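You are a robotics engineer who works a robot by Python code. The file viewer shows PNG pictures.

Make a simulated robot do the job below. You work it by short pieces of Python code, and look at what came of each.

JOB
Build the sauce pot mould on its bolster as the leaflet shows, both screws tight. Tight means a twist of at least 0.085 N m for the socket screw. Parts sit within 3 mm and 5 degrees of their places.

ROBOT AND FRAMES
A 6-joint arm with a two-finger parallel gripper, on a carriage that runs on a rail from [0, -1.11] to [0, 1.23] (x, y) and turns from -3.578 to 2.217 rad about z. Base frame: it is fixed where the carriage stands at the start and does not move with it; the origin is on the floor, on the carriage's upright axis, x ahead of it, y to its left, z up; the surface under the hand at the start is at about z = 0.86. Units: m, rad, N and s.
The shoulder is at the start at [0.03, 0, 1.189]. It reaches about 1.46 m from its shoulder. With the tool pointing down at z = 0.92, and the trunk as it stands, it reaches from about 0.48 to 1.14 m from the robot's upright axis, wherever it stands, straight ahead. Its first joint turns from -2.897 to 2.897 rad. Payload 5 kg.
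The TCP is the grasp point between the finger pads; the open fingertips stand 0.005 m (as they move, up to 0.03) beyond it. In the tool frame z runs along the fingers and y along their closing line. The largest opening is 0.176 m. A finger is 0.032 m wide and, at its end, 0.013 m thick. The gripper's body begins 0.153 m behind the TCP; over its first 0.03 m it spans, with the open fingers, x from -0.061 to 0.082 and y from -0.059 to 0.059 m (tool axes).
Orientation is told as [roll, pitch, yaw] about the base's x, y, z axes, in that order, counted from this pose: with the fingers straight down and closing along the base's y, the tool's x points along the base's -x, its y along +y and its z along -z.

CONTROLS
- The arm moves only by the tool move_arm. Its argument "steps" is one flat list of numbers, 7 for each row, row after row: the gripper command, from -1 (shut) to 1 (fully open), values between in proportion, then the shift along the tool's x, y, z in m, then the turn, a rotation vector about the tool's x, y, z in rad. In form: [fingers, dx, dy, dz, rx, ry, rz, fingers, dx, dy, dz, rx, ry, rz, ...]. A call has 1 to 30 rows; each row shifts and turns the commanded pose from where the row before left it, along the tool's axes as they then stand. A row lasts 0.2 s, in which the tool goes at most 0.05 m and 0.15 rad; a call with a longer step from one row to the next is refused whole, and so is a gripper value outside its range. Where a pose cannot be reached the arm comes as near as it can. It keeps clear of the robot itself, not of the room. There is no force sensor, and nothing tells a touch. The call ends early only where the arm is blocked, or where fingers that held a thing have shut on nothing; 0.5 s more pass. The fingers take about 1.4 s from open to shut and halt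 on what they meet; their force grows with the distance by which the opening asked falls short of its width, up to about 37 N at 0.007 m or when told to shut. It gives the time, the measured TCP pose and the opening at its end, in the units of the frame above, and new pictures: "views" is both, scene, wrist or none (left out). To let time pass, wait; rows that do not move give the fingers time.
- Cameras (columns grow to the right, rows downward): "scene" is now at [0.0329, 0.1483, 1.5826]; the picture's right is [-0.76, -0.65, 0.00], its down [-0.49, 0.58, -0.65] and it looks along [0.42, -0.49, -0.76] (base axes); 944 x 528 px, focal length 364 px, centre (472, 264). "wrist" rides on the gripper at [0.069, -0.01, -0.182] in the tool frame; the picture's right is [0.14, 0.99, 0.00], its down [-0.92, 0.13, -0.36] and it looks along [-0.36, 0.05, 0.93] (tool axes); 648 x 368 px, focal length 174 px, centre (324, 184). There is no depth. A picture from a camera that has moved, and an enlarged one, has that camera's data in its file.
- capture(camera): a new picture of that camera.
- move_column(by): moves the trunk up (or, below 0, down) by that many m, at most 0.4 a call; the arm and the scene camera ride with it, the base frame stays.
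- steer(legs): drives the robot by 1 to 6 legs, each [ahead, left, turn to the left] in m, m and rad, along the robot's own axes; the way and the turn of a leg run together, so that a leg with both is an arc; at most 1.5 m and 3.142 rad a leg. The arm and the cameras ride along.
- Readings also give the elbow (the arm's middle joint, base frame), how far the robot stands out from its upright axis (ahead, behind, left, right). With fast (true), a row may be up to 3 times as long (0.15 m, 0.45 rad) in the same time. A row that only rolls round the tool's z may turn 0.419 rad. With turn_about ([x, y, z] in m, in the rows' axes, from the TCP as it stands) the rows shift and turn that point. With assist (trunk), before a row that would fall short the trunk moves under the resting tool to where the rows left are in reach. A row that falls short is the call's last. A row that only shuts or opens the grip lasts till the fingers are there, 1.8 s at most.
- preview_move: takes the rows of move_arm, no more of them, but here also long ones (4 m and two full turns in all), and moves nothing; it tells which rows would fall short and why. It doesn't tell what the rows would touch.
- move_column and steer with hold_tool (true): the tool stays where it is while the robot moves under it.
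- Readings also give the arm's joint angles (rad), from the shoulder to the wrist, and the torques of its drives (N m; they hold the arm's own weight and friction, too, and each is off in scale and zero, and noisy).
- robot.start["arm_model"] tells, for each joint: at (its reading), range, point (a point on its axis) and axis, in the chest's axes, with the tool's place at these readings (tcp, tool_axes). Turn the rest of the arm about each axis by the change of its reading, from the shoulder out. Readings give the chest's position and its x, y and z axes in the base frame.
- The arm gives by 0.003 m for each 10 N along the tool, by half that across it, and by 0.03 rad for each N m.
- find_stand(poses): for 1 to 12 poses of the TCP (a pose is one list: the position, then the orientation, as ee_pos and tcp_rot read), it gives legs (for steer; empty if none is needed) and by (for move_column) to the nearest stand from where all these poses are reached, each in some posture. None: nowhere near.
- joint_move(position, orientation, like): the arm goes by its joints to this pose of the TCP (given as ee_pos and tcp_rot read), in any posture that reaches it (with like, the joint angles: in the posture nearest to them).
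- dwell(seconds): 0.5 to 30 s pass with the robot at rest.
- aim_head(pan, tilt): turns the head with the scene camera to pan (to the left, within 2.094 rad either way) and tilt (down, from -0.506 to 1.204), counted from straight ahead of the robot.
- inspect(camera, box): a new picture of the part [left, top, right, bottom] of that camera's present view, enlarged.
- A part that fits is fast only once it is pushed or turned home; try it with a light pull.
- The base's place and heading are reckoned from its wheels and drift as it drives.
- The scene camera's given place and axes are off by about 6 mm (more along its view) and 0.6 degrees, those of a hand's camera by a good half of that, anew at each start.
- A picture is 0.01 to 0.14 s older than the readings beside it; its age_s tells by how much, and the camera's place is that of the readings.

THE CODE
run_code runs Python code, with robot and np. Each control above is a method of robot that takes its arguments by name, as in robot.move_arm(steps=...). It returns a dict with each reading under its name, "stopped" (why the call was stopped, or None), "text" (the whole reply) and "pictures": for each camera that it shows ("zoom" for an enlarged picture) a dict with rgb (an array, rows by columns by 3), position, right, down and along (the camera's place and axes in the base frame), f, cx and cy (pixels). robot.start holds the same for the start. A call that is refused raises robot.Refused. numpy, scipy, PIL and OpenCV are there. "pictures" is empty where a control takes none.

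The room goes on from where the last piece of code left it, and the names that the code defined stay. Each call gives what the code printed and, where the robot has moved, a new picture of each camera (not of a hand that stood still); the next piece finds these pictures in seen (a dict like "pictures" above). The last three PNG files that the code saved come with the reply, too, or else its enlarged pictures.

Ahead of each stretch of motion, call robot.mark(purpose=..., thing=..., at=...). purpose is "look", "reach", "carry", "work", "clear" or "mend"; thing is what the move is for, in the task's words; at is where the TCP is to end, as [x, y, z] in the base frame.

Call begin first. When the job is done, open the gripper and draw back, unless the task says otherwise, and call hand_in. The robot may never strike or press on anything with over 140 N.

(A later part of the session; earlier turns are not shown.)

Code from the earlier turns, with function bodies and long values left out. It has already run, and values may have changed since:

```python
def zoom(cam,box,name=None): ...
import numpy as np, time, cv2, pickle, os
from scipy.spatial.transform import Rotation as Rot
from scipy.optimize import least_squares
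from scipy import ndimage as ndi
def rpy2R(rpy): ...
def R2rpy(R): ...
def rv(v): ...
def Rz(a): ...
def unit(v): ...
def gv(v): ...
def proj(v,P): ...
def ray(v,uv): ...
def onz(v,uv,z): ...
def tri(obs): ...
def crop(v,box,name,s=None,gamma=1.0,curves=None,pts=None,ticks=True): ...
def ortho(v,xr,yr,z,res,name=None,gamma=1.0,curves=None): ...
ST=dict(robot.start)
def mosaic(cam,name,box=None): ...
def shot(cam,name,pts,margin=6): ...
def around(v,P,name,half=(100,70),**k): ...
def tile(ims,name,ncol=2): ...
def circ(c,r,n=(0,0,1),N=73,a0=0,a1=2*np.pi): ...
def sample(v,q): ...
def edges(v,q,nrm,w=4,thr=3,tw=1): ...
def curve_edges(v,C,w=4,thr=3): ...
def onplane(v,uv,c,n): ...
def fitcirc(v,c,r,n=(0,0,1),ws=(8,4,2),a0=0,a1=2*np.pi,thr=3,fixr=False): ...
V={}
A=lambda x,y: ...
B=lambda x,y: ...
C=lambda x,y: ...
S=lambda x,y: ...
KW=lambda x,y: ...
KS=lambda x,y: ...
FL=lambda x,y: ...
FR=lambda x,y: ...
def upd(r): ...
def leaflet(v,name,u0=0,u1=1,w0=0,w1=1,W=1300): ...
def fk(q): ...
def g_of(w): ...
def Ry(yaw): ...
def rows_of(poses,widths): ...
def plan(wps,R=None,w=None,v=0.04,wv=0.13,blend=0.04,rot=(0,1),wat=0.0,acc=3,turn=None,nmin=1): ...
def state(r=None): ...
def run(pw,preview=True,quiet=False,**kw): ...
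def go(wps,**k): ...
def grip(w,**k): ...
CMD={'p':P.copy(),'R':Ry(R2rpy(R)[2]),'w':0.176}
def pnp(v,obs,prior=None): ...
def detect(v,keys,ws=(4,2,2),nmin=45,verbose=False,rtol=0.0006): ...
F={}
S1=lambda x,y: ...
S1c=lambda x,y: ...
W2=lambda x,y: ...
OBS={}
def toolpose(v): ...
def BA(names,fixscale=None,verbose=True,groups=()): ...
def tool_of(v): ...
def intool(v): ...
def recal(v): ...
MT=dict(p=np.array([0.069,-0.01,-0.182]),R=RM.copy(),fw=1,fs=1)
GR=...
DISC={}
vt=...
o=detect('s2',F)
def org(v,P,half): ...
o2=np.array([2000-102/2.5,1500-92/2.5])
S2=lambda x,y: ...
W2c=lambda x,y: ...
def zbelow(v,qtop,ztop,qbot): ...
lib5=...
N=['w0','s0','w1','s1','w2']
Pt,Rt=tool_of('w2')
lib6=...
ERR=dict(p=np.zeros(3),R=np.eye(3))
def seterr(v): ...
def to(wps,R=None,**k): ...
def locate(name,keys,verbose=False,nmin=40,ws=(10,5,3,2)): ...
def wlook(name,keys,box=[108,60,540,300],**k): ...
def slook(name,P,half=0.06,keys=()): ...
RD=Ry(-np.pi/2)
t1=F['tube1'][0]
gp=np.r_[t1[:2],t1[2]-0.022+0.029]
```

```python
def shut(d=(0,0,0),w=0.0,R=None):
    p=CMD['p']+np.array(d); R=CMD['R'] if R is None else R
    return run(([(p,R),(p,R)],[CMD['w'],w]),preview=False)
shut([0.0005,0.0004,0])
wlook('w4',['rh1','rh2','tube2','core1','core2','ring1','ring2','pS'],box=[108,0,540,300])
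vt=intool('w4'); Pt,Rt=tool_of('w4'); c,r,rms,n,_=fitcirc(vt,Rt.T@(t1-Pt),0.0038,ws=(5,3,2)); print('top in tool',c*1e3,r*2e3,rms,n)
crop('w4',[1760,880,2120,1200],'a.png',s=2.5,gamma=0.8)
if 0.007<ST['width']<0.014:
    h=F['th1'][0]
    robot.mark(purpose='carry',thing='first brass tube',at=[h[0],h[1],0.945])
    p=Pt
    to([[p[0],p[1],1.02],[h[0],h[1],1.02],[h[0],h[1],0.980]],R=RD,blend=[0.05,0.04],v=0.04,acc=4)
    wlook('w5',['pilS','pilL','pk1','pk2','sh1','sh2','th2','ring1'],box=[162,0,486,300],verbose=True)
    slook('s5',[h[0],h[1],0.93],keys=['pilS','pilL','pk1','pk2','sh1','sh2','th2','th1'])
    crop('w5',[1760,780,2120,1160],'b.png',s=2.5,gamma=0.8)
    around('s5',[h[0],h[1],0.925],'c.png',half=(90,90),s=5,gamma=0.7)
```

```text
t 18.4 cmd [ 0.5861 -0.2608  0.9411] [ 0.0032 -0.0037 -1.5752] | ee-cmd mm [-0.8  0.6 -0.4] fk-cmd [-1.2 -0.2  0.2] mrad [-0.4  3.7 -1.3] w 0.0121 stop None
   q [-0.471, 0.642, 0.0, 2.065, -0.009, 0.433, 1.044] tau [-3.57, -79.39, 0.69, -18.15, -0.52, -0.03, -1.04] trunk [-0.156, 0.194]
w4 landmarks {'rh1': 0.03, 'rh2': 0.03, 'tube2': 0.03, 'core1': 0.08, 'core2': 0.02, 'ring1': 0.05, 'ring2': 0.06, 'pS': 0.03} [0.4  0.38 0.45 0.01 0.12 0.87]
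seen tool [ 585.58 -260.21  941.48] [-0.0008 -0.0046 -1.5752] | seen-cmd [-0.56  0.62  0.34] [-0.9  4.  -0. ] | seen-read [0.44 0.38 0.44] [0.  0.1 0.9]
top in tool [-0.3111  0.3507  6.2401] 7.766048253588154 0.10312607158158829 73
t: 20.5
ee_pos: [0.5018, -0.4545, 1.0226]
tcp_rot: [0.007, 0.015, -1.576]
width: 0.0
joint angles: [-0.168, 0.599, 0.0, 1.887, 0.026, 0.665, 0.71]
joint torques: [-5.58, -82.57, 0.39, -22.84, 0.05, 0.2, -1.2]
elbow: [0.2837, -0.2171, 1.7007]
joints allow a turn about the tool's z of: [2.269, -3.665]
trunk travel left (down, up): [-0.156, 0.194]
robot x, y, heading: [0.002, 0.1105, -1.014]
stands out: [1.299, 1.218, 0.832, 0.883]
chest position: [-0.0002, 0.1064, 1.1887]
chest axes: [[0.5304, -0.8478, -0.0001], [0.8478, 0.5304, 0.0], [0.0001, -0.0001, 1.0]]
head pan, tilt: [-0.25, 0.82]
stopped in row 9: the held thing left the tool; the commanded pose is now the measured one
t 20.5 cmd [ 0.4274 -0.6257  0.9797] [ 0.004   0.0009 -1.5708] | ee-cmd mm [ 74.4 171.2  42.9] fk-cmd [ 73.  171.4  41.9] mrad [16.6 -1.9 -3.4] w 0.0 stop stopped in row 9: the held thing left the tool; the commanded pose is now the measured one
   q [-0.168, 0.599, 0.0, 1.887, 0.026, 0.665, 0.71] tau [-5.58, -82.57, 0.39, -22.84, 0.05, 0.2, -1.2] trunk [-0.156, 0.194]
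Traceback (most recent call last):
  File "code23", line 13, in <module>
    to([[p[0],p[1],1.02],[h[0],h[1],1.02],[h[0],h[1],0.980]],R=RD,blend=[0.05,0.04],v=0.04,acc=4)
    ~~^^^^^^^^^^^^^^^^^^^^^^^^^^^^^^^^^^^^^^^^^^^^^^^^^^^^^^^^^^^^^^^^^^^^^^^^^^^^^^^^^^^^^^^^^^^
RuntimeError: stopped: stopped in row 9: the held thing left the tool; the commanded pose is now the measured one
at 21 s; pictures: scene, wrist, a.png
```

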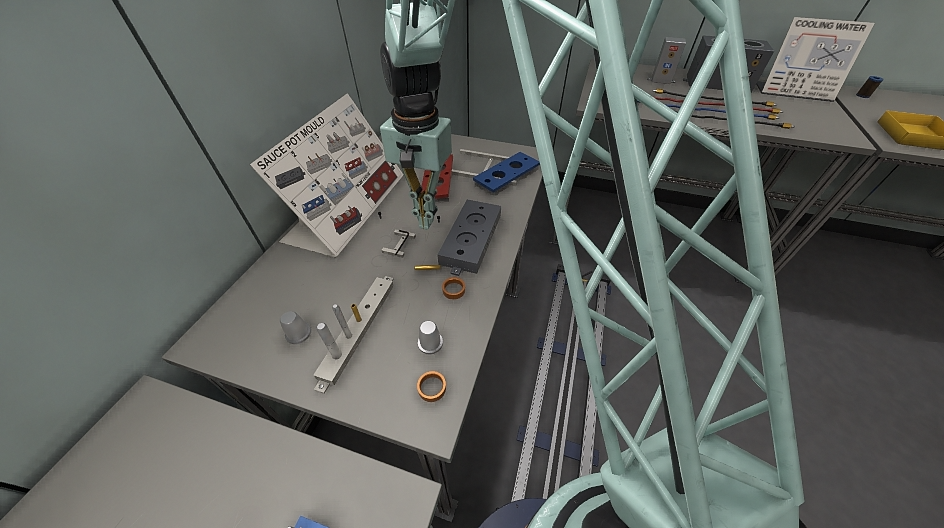

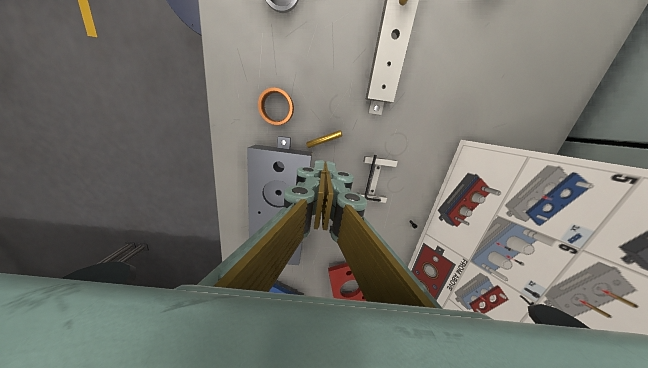

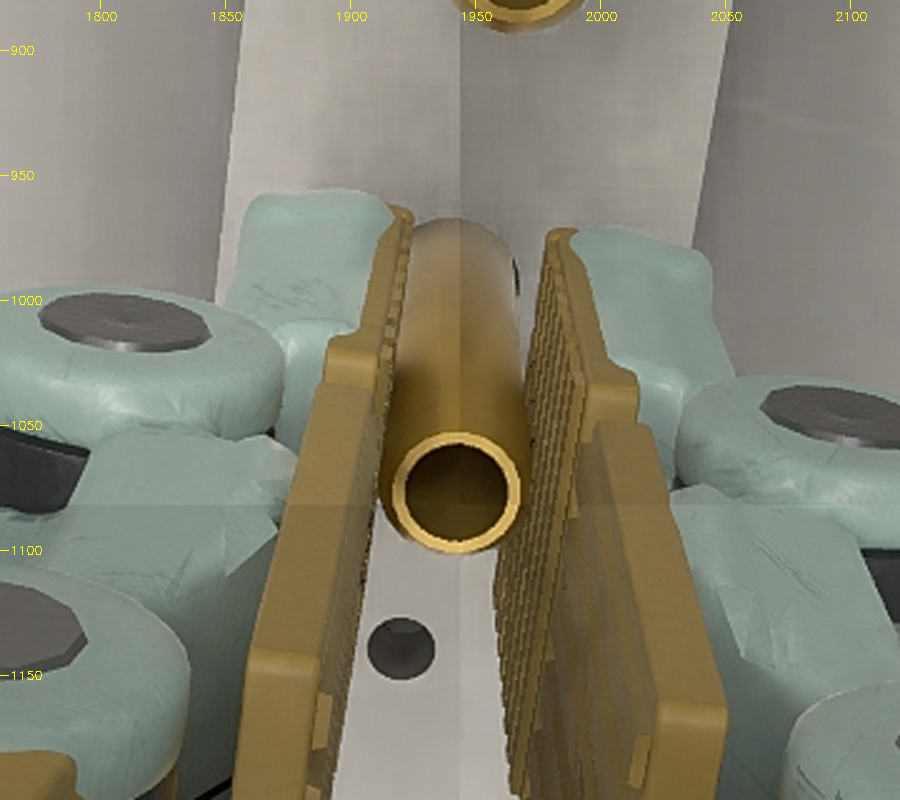

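```python
def resync():
    P,R,J=fk(ST['joint angles']); CMD['p']=0.5*(P+np.array(ST['ee_pos'])); CMD['R']=R
resync()
time.sleep(3)
r=robot.capture(camera='scene'); print(r['text'],r['pictures']['scene']['age_s'])
mosaic('scene','s5',[240,80,552,344]); locate('s5',['pilS','pilL','pk1','pk2','sh1','sh2','th2','th1','rh1','rh2','tube2','core1','core2','ring1','pS','pL'])
wlook('w5',['pilL','rh1','rh2','ring1','bbolt','rbolt','sh1'],box=[216,0,648,360])
crop('s5',[2050,1150,2950,1950],'a.png',s=1.3)
crop('w5',[1450,100,2600,1400],'b.png',s=0.8)
BL=onz('s5',[2020,1540],0.861); BR=onz('s5',[2422,1050],0.861); TL=onplane('s5',[1503,985],BL,BR-BL); print(BL,BR,TL)
leaflet('s5','c.png')
```

```text
taken 0.052
s5 landmarks {'pilS': 0.03, 'pilL': 0.04, 'pk1': 0.04, 'pk2': 0.06, 'sh1': 0.09, 'sh2': 0.09, 'th2': 0.03, 'th1': 0.02, 'rh1': 0.03, 'rh2': 0.04, 'tube2': 0.03, 'core1': 0.06, 'core2': 0.05, 'ring1': 0.03, 'pS': 0.08, 'pL': 0.03} [ 0.04  0.07  0.05 -0.14 -0.01  0.17]
w5 landmarks {'pilL': 0.12, 'rh1': 0.09, 'rh2': 0.1, 'ring1': 0.2, 'bbolt': 0.26, 'rbolt': 0.09, 'sh1': 0.3} [ 1.24  0.11  0.28 -4.03  0.03  1.28]
seen tool [ 502.42 -455.02 1022.6 ] [ 0.0062  0.0128 -1.5735] | seen-cmd [ 1.32 -0.6   0.54] [-4.8 -0.3  0.7] | seen-read [ 1.32 -0.6   0.54] [-4.   0.   1.3]
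[ 0.7607 -0.3965  0.861 ] [ 0.7545 -0.8176  0.861 ] [ 0.9106 -0.3987  1.1227]
at 21 s; pictures: a.png, b.png, c.png
```

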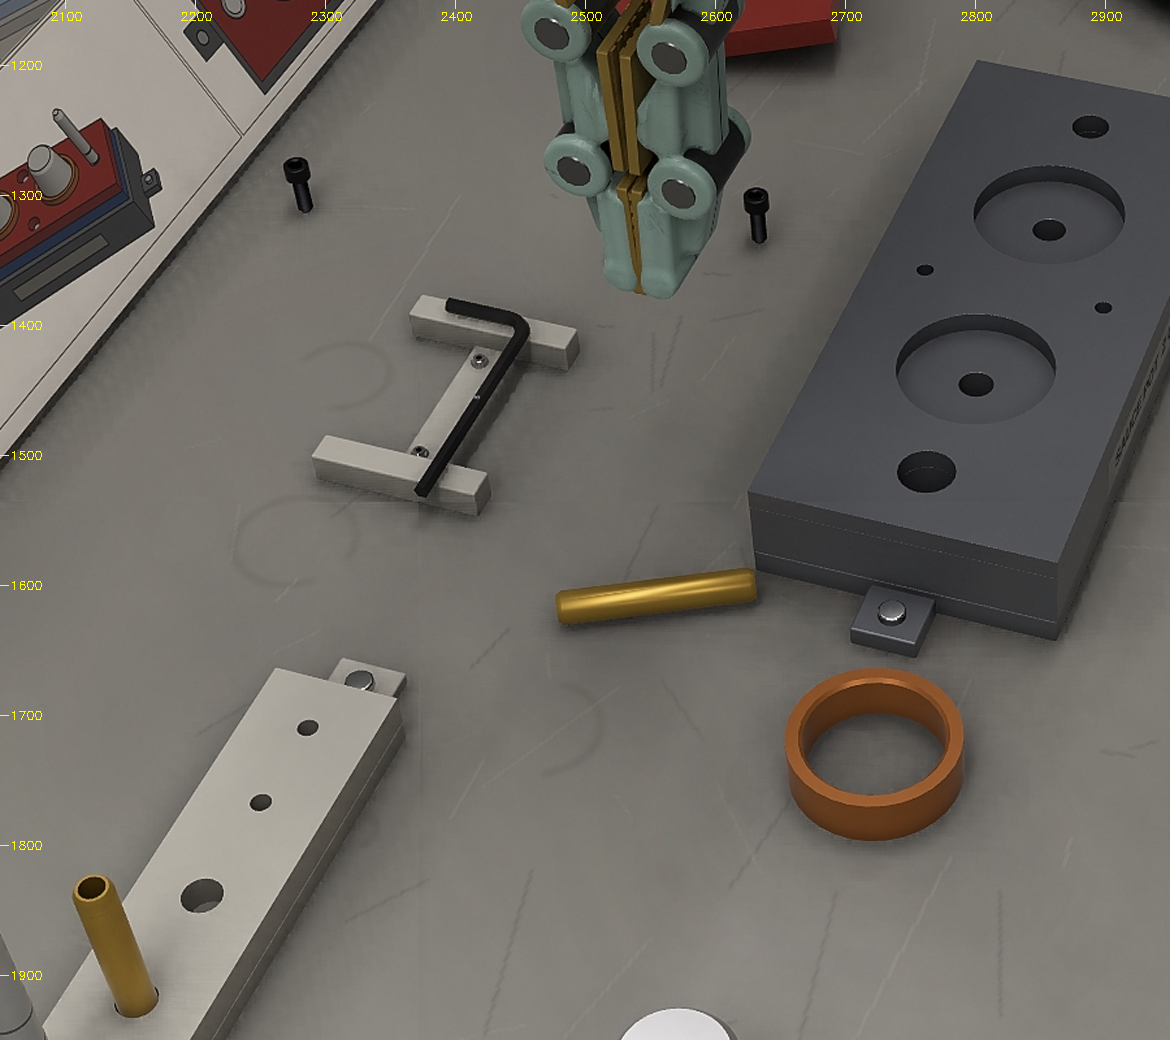

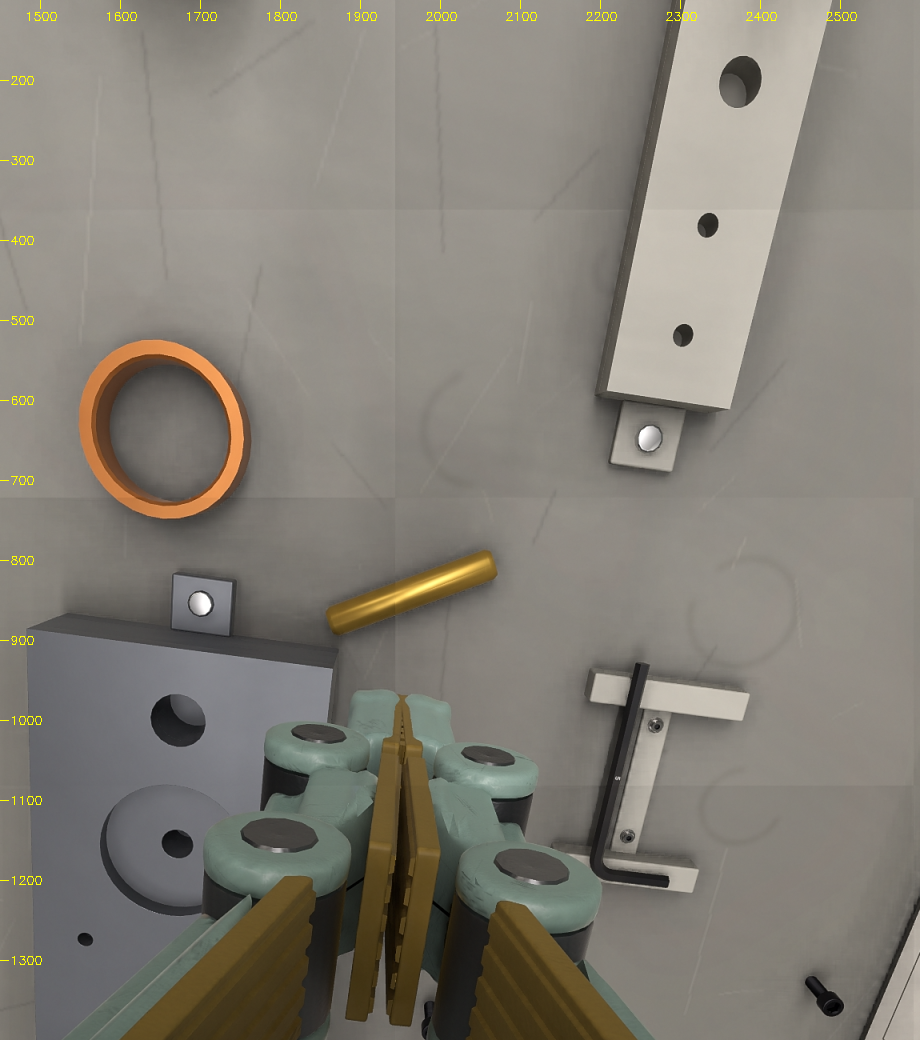

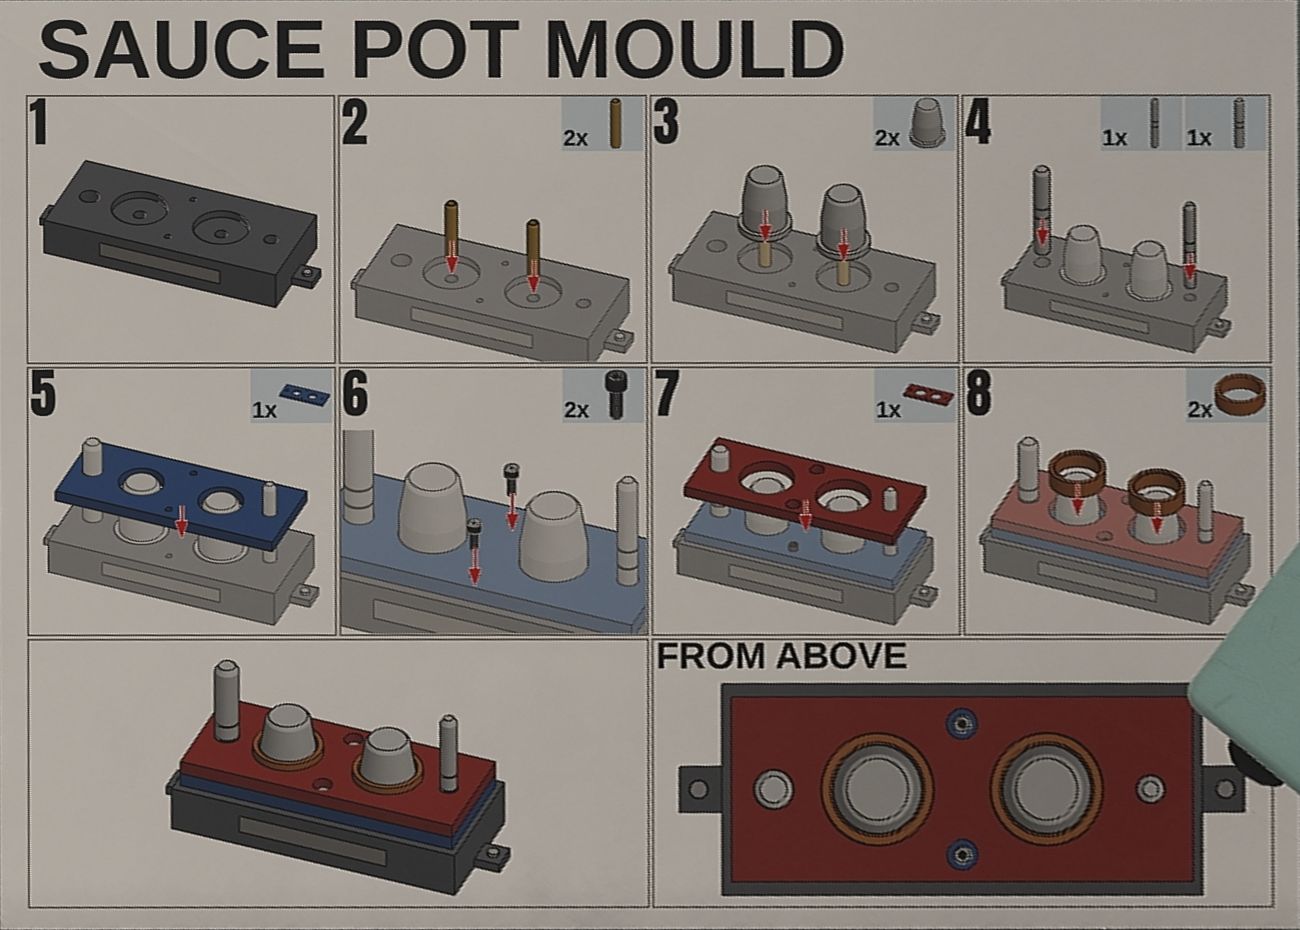

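```python
lib7=r'''
def silh(v,a,b,r,N=25):
    """the two outline lines of a cylinder"""
    a=np.array(a,float); b=np.array(b,float); u=unit(b-a); d=gv(v)['p']-a; d=d-u*(d@u); L=np.linalg.norm(d); d/=L; s=np.cross(u,d)
    t=np.linspace(0,1,N)[:,None]; c=r/L
    return [a+t*(b-a)+r*(c*d+sg*np.sqrt(1-c*c)*s) for sg in (1,-1)]
def fitcyl(views,a,b,r,ws=(6,3,2),fixr=False,sides=None,spans=None,prior=3.0):
    a=np.array(a,float); b=np.array(b,float)
    for w in ws:
        u=unit(b-a); e1=unit(np.cross(u,[0,1,0.01])); e2=np.cross(u,e1); data=[]
        for i,v in enumerate(views):
            t0,t1=(spans or {}).get(i,(0,1))
            for j,Cv in enumerate(silh(v,a+t0*(b-a),a+t1*(b-a),r)):
                if sides and j not in sides.get(i,(0,1)): continue
                e,ok=curve_edges(v,Cv,w,2.0); data.append((gv(v)['p'],ray(v,e[ok]),gv(v)['f']/np.linalg.norm(a-gv(v)['p'])))
        def un(x): return a+(x[0]*e1+x[1]*e2)*1e-3,b+(x[2]*e1+x[3]*e2)*1e-3,r+(0 if fixr else x[4]*1e-3)
        def res(x):
            A_,B_,r_=un(x); out=[x/prior]
            for p,d,k in data:
                n=np.cross(d,B_-A_); n/=np.linalg.norm(n,axis=1,keepdims=True); out.append((abs(n@(A_-p))-r_)*k/0.3)
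            return np.concatenate(out)
        s=least_squares(res,np.zeros(5),loss='soft_l1'); s=least_squares(res,s.x,loss='cauchy',f_scale=1.5); a,b,r=un(s.x)
    return a,b,r,float(np.median(abs(s.fun[5:]))*0.3),[len(d[1]) for d in data]
def blobc(v,q,half,fn):
    v=gv(v); x0,y0=int(q[0]-half),int(q[1]-half); im=v['img'][y0:y0+2*half,x0:x0+2*half].astype(float)
    m=ndi.binary_opening(fn(im)); lab,n=ndi.label(m); 
    cs=np.array(ndi.center_of_mass(m,lab,range(1,n+1))); sz=ndi.sum(m,lab,range(1,n+1)); d=np.linalg.norm(cs-half,axis=1)+1e3*(sz<60); i=d.argmin()
    return cs[i][::-1]+[x0+.5,y0+.5],sz[i]
def discs(n):
    vt=intool(n); w=V[n]['st']['width']; out={}
    zt=tipz(w)
    for nm,y,z in [('Lj2',-(w/2+0.018),zt-0.0444),('Rj2',w/2+0.018,zt-0.0444),('Lj1',-(w/2+0.0194),zt-0.0945),('Rj1',w/2+0.0194,zt-0.0945)]:
        q,sz=blobc(vt,proj(vt,[0.0169,y,z]),80,lambda im:im[...,1]-im[...,0]<0.09*im[...,1]); out[nm]=onplane(vt,q,[0.0169,0,0],[1,0,0])[1:]*1e3
    return out
def tipz(w): return float(np.interp(w,[0,0.012,0.025,0.04,0.06,0.1,0.13,0.176],[0.0295,0.0295,0.029,0.0285,0.027,0.022,0.016,0.004]))
'''
open('lib7.py','w').write(lib7); exec(lib7)
for n in ['w2','w3','w4','w5']: print(n,V[n]['st']['width'],{k:np.round(x,2).tolist() for k,x in discs(n).items()})
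S5=lambda x,y:(2050+x/1.3,1150+y/1.3)
a=onz('s5',S5(580,605),0.865); b=onz('s5',S5(735,588),0.865)
print(fitcyl(['s5','w5'],a,b,0.0058)); print(fitcyl(['w5'],a,b,0.0058))
for k,r in (('tube2',0.0058),('pS',0.007),('pL',0.01)):
    t=F[k][0]; print(k,fitcyl(['s5','s0'],t-[0,0,0.01],np.r_[t[:2],0.888],r))
tile([crop(n,[1840,930,2060,1130],None,s=3,gamma=0.7) for n in ('w3','w4','w5')],'a.png',2)
crop('s5',[2440,1130,2660,1400],'b.png',s=4,gamma=0.7)
crop('w5',[1830,760,2100,920],'c.png',s=4,gamma=0.8)
```

```text
w2 0.0395 {'Lj2': [-42.9, -1.11], 'Rj2': [44.58, 0.43], 'Lj1': [-38.96, -66.2], 'Rj1': [39.13, -65.31]}
w3 0.0252 {'Lj2': [-35.37, -1.51], 'Rj2': [36.95, 0.19], 'Lj1': [-31.94, -66.79], 'Rj1': [32.11, -66.05]}
w4 0.0121 {'Lj2': [-28.14, -2.64], 'Rj2': [29.56, -0.17], 'Lj1': [-24.45, -68.01], 'Rj1': [24.52, -67.47]}
w5 0.0 {'Lj2': [-21.88, -3.04], 'Rj2': [22.89, -0.6], 'Lj1': [-18.16, -69.57], 'Rj1': [18.25, -69.16]}
(array([ 0.53  , -0.4177,  0.8612]), array([ 0.4829, -0.4422,  0.861 ]), np.float64(0.0058268234091101295), 0.14675482182248545, [24, 25, 25, 25])
(array([ 0.5297, -0.417 ,  0.8672]), array([ 0.4828, -0.4419,  0.8639]), np.float64(0.005735837088145415), 0.059609704624146054, [25, 25])
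tube2 (array([ 0.5847, -0.2203,  0.9253]), array([ 0.585 , -0.2206,  0.888 ]), np.float64(0.0058823217325392205), 0.08151738292321123, [25, 25, 25, 25])
pS (array([ 0.5846, -0.1755,  0.9821]), array([ 0.5848, -0.1756,  0.888 ]), np.float64(0.006945970524238525), 0.09882344555014973, [25, 24, 25, 24])
pL (array([ 0.5844, -0.1255,  0.9822]), array([ 0.5846, -0.1256,  0.888 ]), np.float64(0.009959292356459981), 0.06648689716346627, [12, 18, 25, 25])
at 21 s; pictures: a.png, b.png, c.png
```

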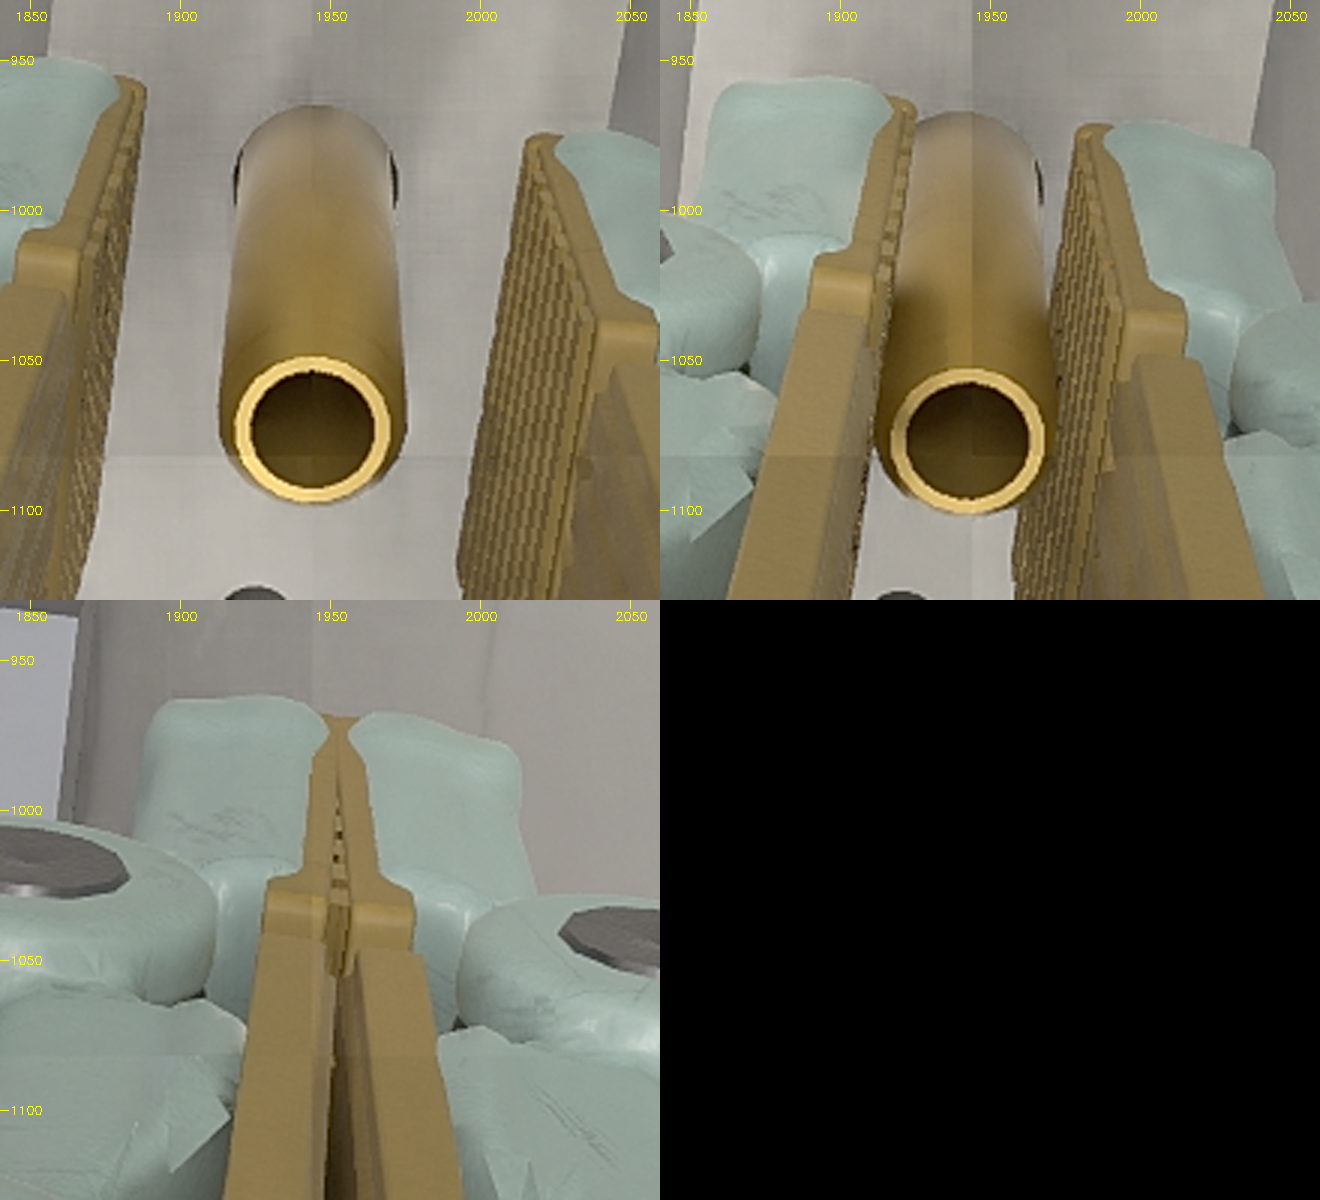

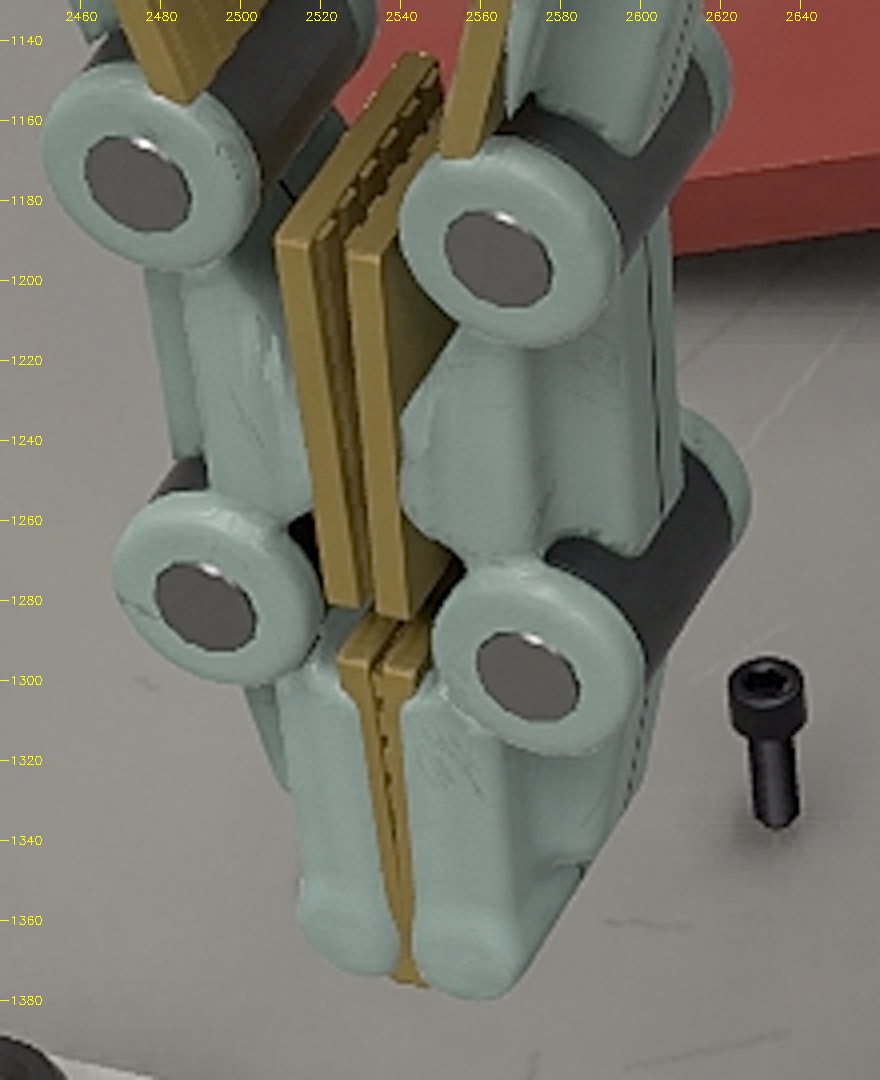

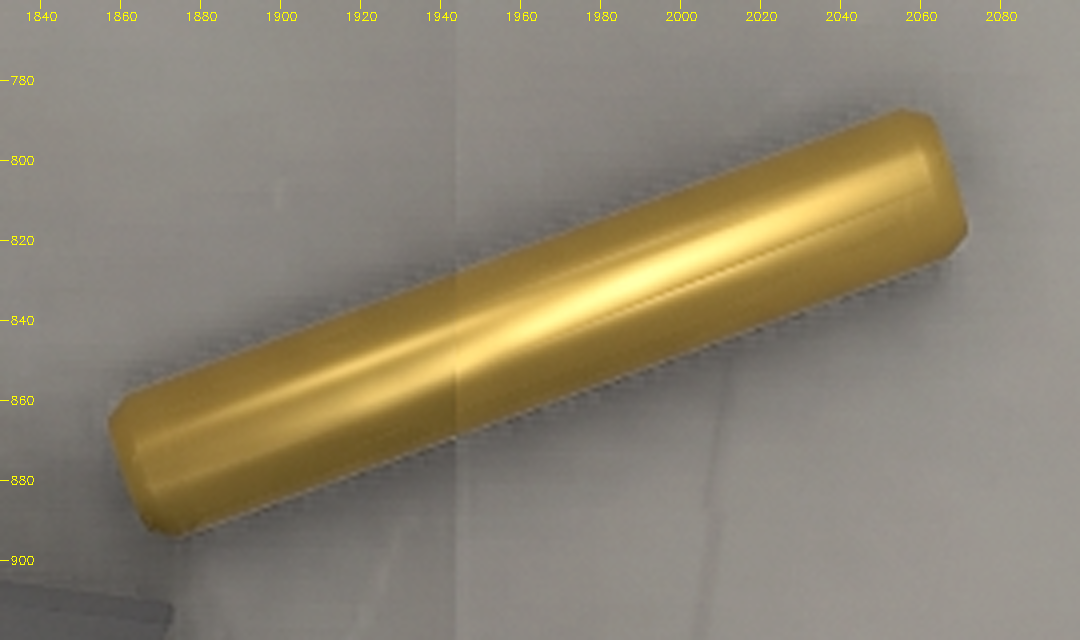

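```python
F.pop('tube1',None)
t2=F['tube2'][0]; gp=np.r_[t2[:2],t2[2]-0.030+0.029]
robot.mark(purpose='reach',thing='second brass tube',at=gp.tolist())
to([[gp[0],gp[1],1.02],gp],R=RD,w=0.030,v=0.035,acc=4,blend=0.04)
wlook('w6',['rh1','rh2','tube2','core1','core2','ring1','ring2','pS','pL'],box=[108,0,540,300])
Pt,Rt=tool_of('w6'); print('tube top in tool',Rt.T@(t2-Pt)*1e3)
crop('w6',[1620,850,2260,1420],'a.png',s=1.2,gamma=0.8)
```

```text
t 24.2 cmd [ 0.5835 -0.2199  0.9337] [-0.0003  0.0048 -1.5715] | ee-cmd mm [-0.5 -0.8  0.7] fk-cmd [ 0.8 -1.9  0.6] mrad [ 0.6 -1.7 -3.1] w 0.0302 stop None
   q [-0.518, 0.637, 0.0, 2.11, 0.014, 0.396, 1.068] tau [-4.36, -77.24, 0.24, -17.17, -0.59, 0.09, -1.0] trunk [-0.156, 0.194]
w6 landmarks {'rh1': 0.04, 'rh2': 0.01, 'tube2': 0.08, 'core1': 0.05, 'core2': 0.01, 'ring1': 0.06, 'ring2': 0.09, 'pS': 0.1, 'pL': 0.04} [0.26 0.34 0.09 0.12 1.28 0.78]
seen tool [ 583.75 -220.85  934.41] [-0.0003  0.0057 -1.574 ] | seen-cmd [ 0.21 -0.97  0.7 ] [ 0.9 -0.  -2.4] | seen-read [0.08 0.36 0.08] [0.1 1.3 0.8]
tube top in tool [ 0.383   1.1097 -0.8355]
at 24 s; pictures: scene, wrist, a.png
```

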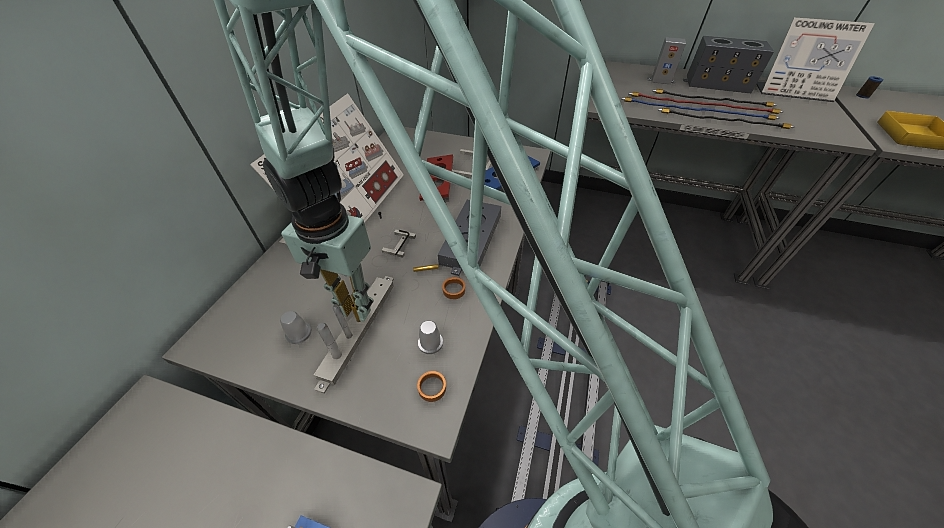

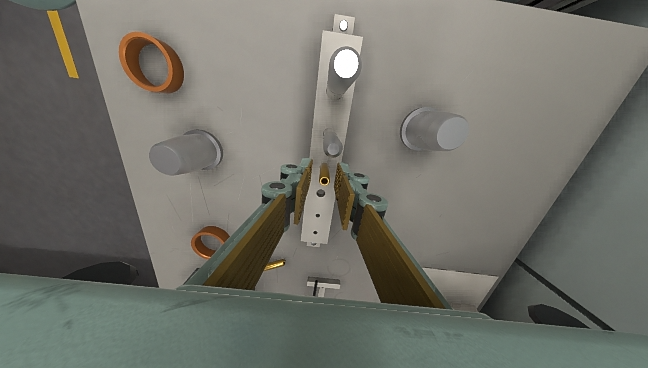

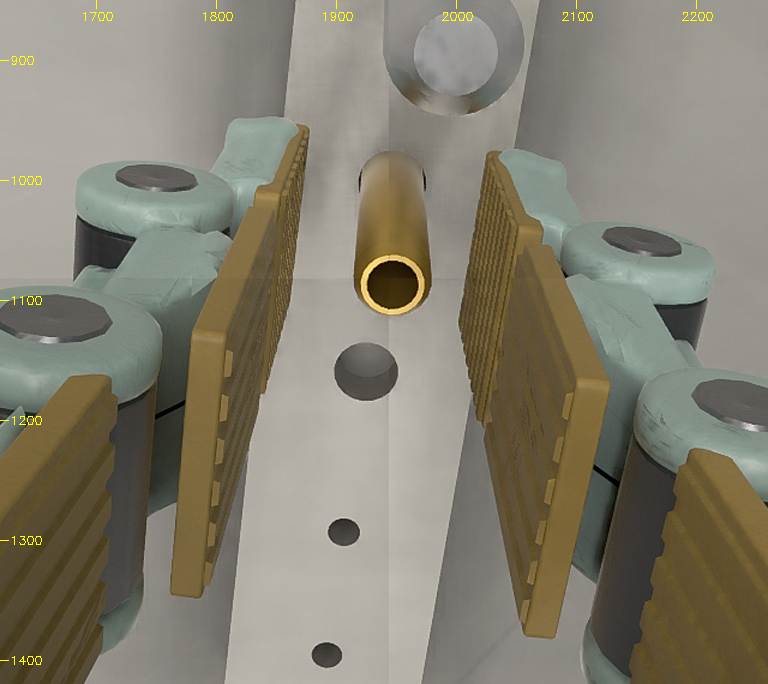

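```python
def rows_of(poses,widths):
    p,R=CMD['p'],CMD['R']; rows=[]
    for (q,Q),w in zip(poses,widths):
        rows.append((np.round([g_of(w),*(R.T@(q-p)),*Rot.from_matrix(R.T@Q).as_rotvec()],8)+0.0).tolist()); p,R=q,Q
    return rows
def shut(d=None,w=0.0,R=None,extra=1):
    p=CMD['p']+(0 if d is None else np.array(d)); pre=[] if (d is None and R is None) else [CMD['w']]; R=CMD['R'] if R is None else R
    ws=pre+[w]*(1+extra)
    return run(([(p,R)]*len(ws),ws),preview=False)
def topintool(n,c,r,ws=(5,3,2)):
    vt=intool(n); c,r2,rms,k,_=fitcirc(vt,c,r,ws=ws); print('top in tool',np.round(c*1e3,2),'d',round(r2*2e3,3),round(rms,2),k,'px',np.round(proj(vt,c),2)); return c
shut([0.001,0.0003,0],extra=2)
wlook('w7',['rh1','rh2','core1','core2','ring1','ring2','pL'],box=[108,0,540,300])
Pt,Rt=tool_of('w7'); ct=topintool('w7',Rt.T@(t2-Pt),0.0038); print(discs('w7'))
slook('s7',t2,keys=['rh1','rh2','core1','core2','pL','pS'])
crop('w7',[1760,880,2120,1200],'a.png',s=2.5,gamma=0.8)
around('s7',t2,'b.png',half=(130,130),s=3.5,gamma=0.8)
```

```text
t 25.5 cmd [ 0.5845 -0.2196  0.9337] [-0.0003  0.0048 -1.5715] | ee-cmd mm [0.6 0.6 1.1] fk-cmd [-0.1 -0.8 -0.7] mrad [ 1.5  0.1 -1.1] w 0.0119 stop None
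   q [-0.52, 0.639, 0.0, 2.11, 0.014, 0.396, 1.068] tau [-4.11, -78.35, 0.59, -18.12, -0.56, 0.1, -0.97] trunk [-0.156, 0.194]
w7 landmarks {'rh1': 0.06, 'rh2': 0.02, 'core1': 0.1, 'core2': 0.01, 'ring1': 0.06, 'ring2': 0.06, 'pL': 0.02} [-0.2  -0.69 -0.27 -0.53  0.07 -0.53]
seen tool [ 584.55 -220.46  933.66] [-0.0003  0.0057 -1.5739] | seen-cmd [ 0.   -0.88 -0.05] [ 0.9  0.  -2.4] | seen-read [-0.25 -0.79 -0.23] [-0.5  0.1 -0.5]
top in tool [-0.02  0.01 -1.59] d 7.789 0.1 73 px [1940.83 1090.32]
{'Lj2': array([-28.056 ,  -2.7972]), 'Rj2': array([29.4086, -0.1047]), 'Lj1': array([-24.4439, -68.0286]), 'Rj1': array([ 24.5072, -67.4734])}
s7 landmarks {'rh1': 0.02, 'rh2': 0.01, 'core2': 0.06, 'pL': 0.04, 'pS': 0.09} [ 0.02  0.02 -0.04  0.02  0.   -0.02]
at 26 s; pictures: scene, wrist, a.png, b.png
```

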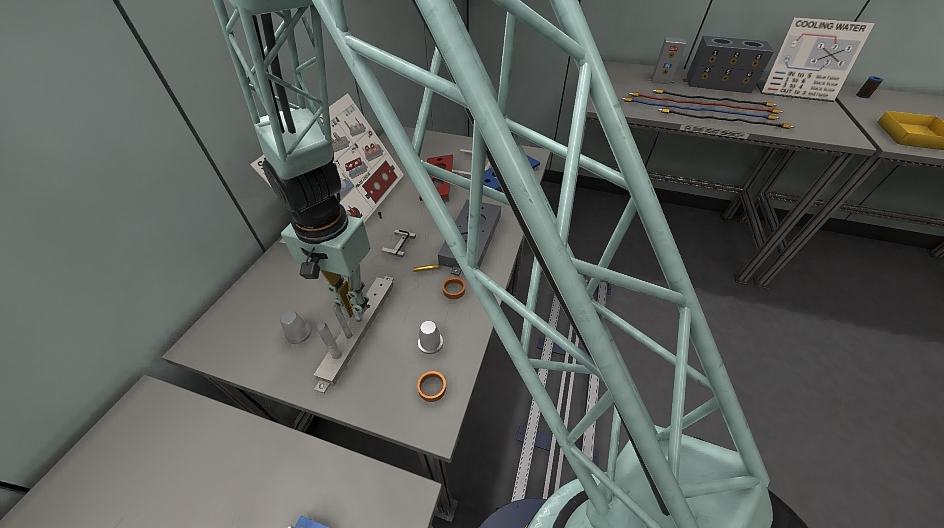

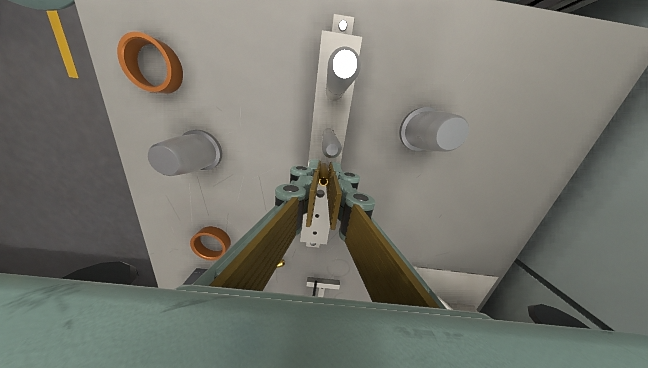

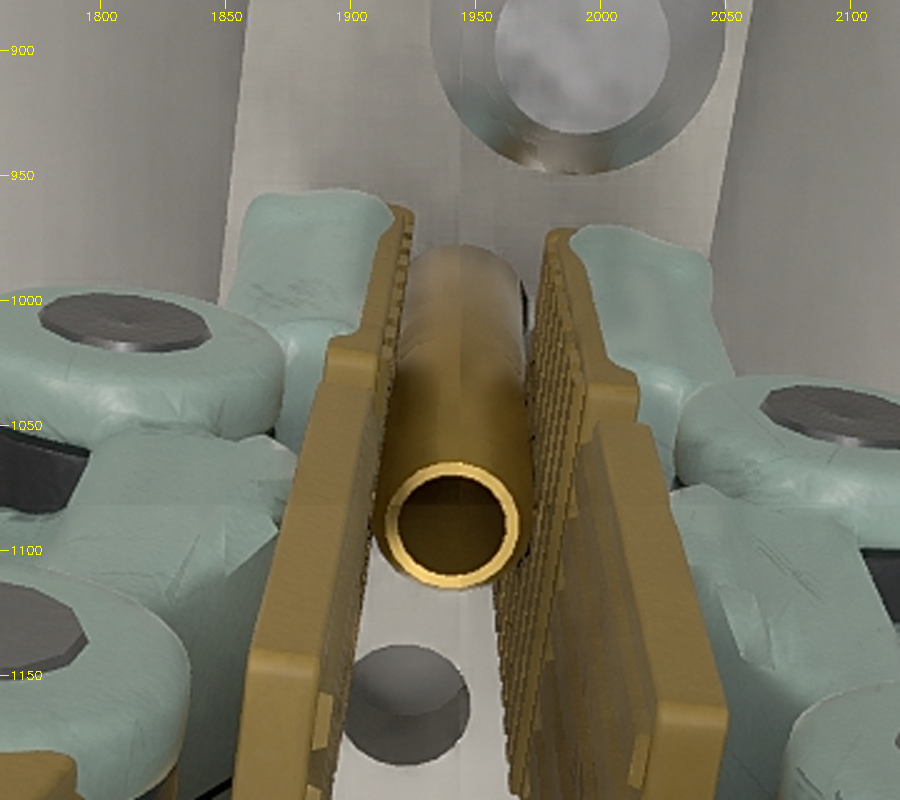

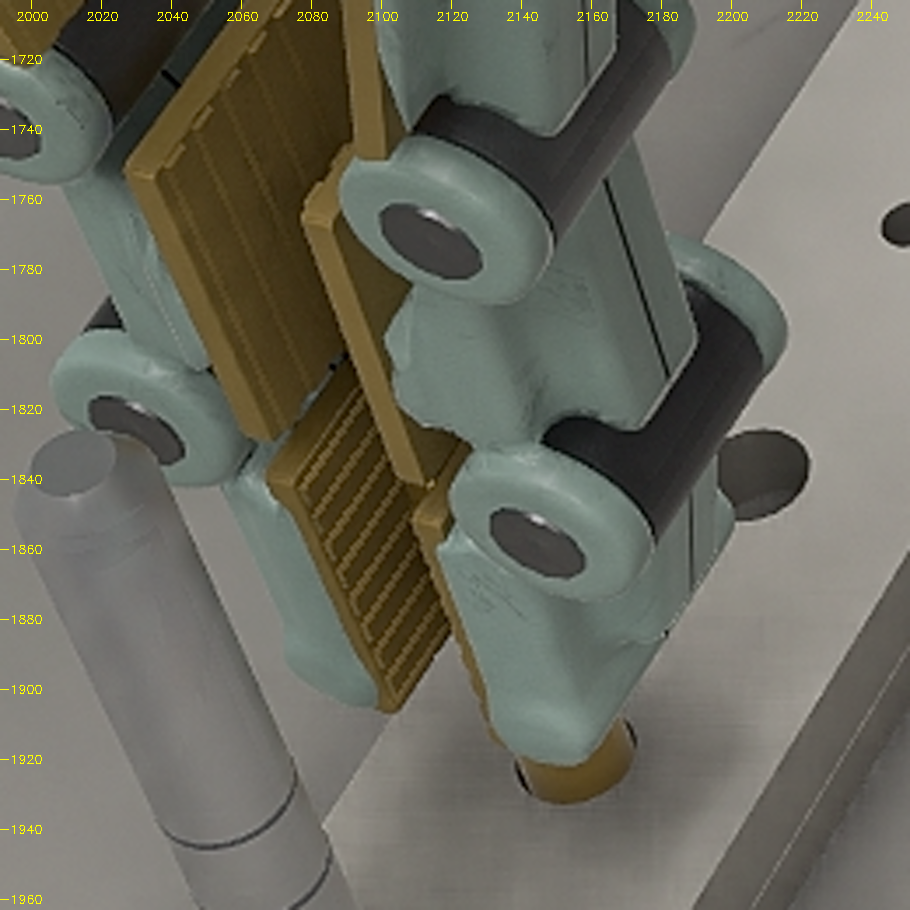

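```python
h=F['th2'][0]
robot.mark(purpose='carry',thing='second brass tube',at=[h[0],h[1],0.938])
go(CMD['p']+[0,0,0.022],v=0.005,acc=2)
wlook('w8',['rh1','rh2','core1','core2','ring1','ring2','pL'],box=[108,0,540,300])
c8=topintool('w8',ct,0.0039,ws=(8,4,2)); print(discs('w8'))
slook('s8',t2,keys=['rh1','rh2','core1','core2','pL','pS'])
crop('w8',[1760,880,2120,1200],'a.png',s=2.5,gamma=0.8)
around('s8',t2,'b.png',half=(130,130),s=3.5,gamma=0.8)
```

```text
t 27.3 cmd [ 0.5845 -0.2196  0.9557] [-0.0003  0.0048 -1.5715] | ee-cmd mm [-0.1  0.3  0.6] fk-cmd [ 0.2 -1.   0.2] mrad [ 0.8 -0.7 -3.1] w 0.0119 stop None
   q [-0.52, 0.606, 0.0, 2.103, 0.012, 0.435, 1.072] tau [-4.23, -76.68, 0.66, -19.07, -0.54, 0.04, -0.92] trunk [-0.156, 0.194]
w8 landmarks {'rh1': 0.02, 'rh2': 0.01, 'core1': 0.09, 'core2': 0.02, 'ring1': 0.03, 'ring2': 0.09, 'pL': 0.02} [-0.26  0.26 -0.16 -0.04  0.57  0.79]
seen tool [ 584.25 -219.68  955.93] [-0.0003  0.0057 -1.5739] | seen-cmd [-0.3  -0.11  0.21] [ 0.9  0.  -2.4] | seen-read [-0.31  0.26 -0.17] [-0.   0.6  0.8]
top in tool [-0.02  0.02 -1.59] d 7.795 0.1 73 px [1940.88 1090.29]
{'Lj2': array([-28.0404,  -2.8   ]), 'Rj2': array([29.4203, -0.0913]), 'Lj1': array([-24.4529, -67.9912]), 'Rj1': array([ 24.5083, -67.4567])}
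s8 landmarks {'rh1': 0.03, 'rh2': 0.03, 'core2': 0.08, 'pL': 0.06, 'pS': 0.04} [ 0.05 -0.03 -0.03  0.02 -0.01 -0.04]
at 27 s; pictures: scene, wrist, a.png, b.png
```

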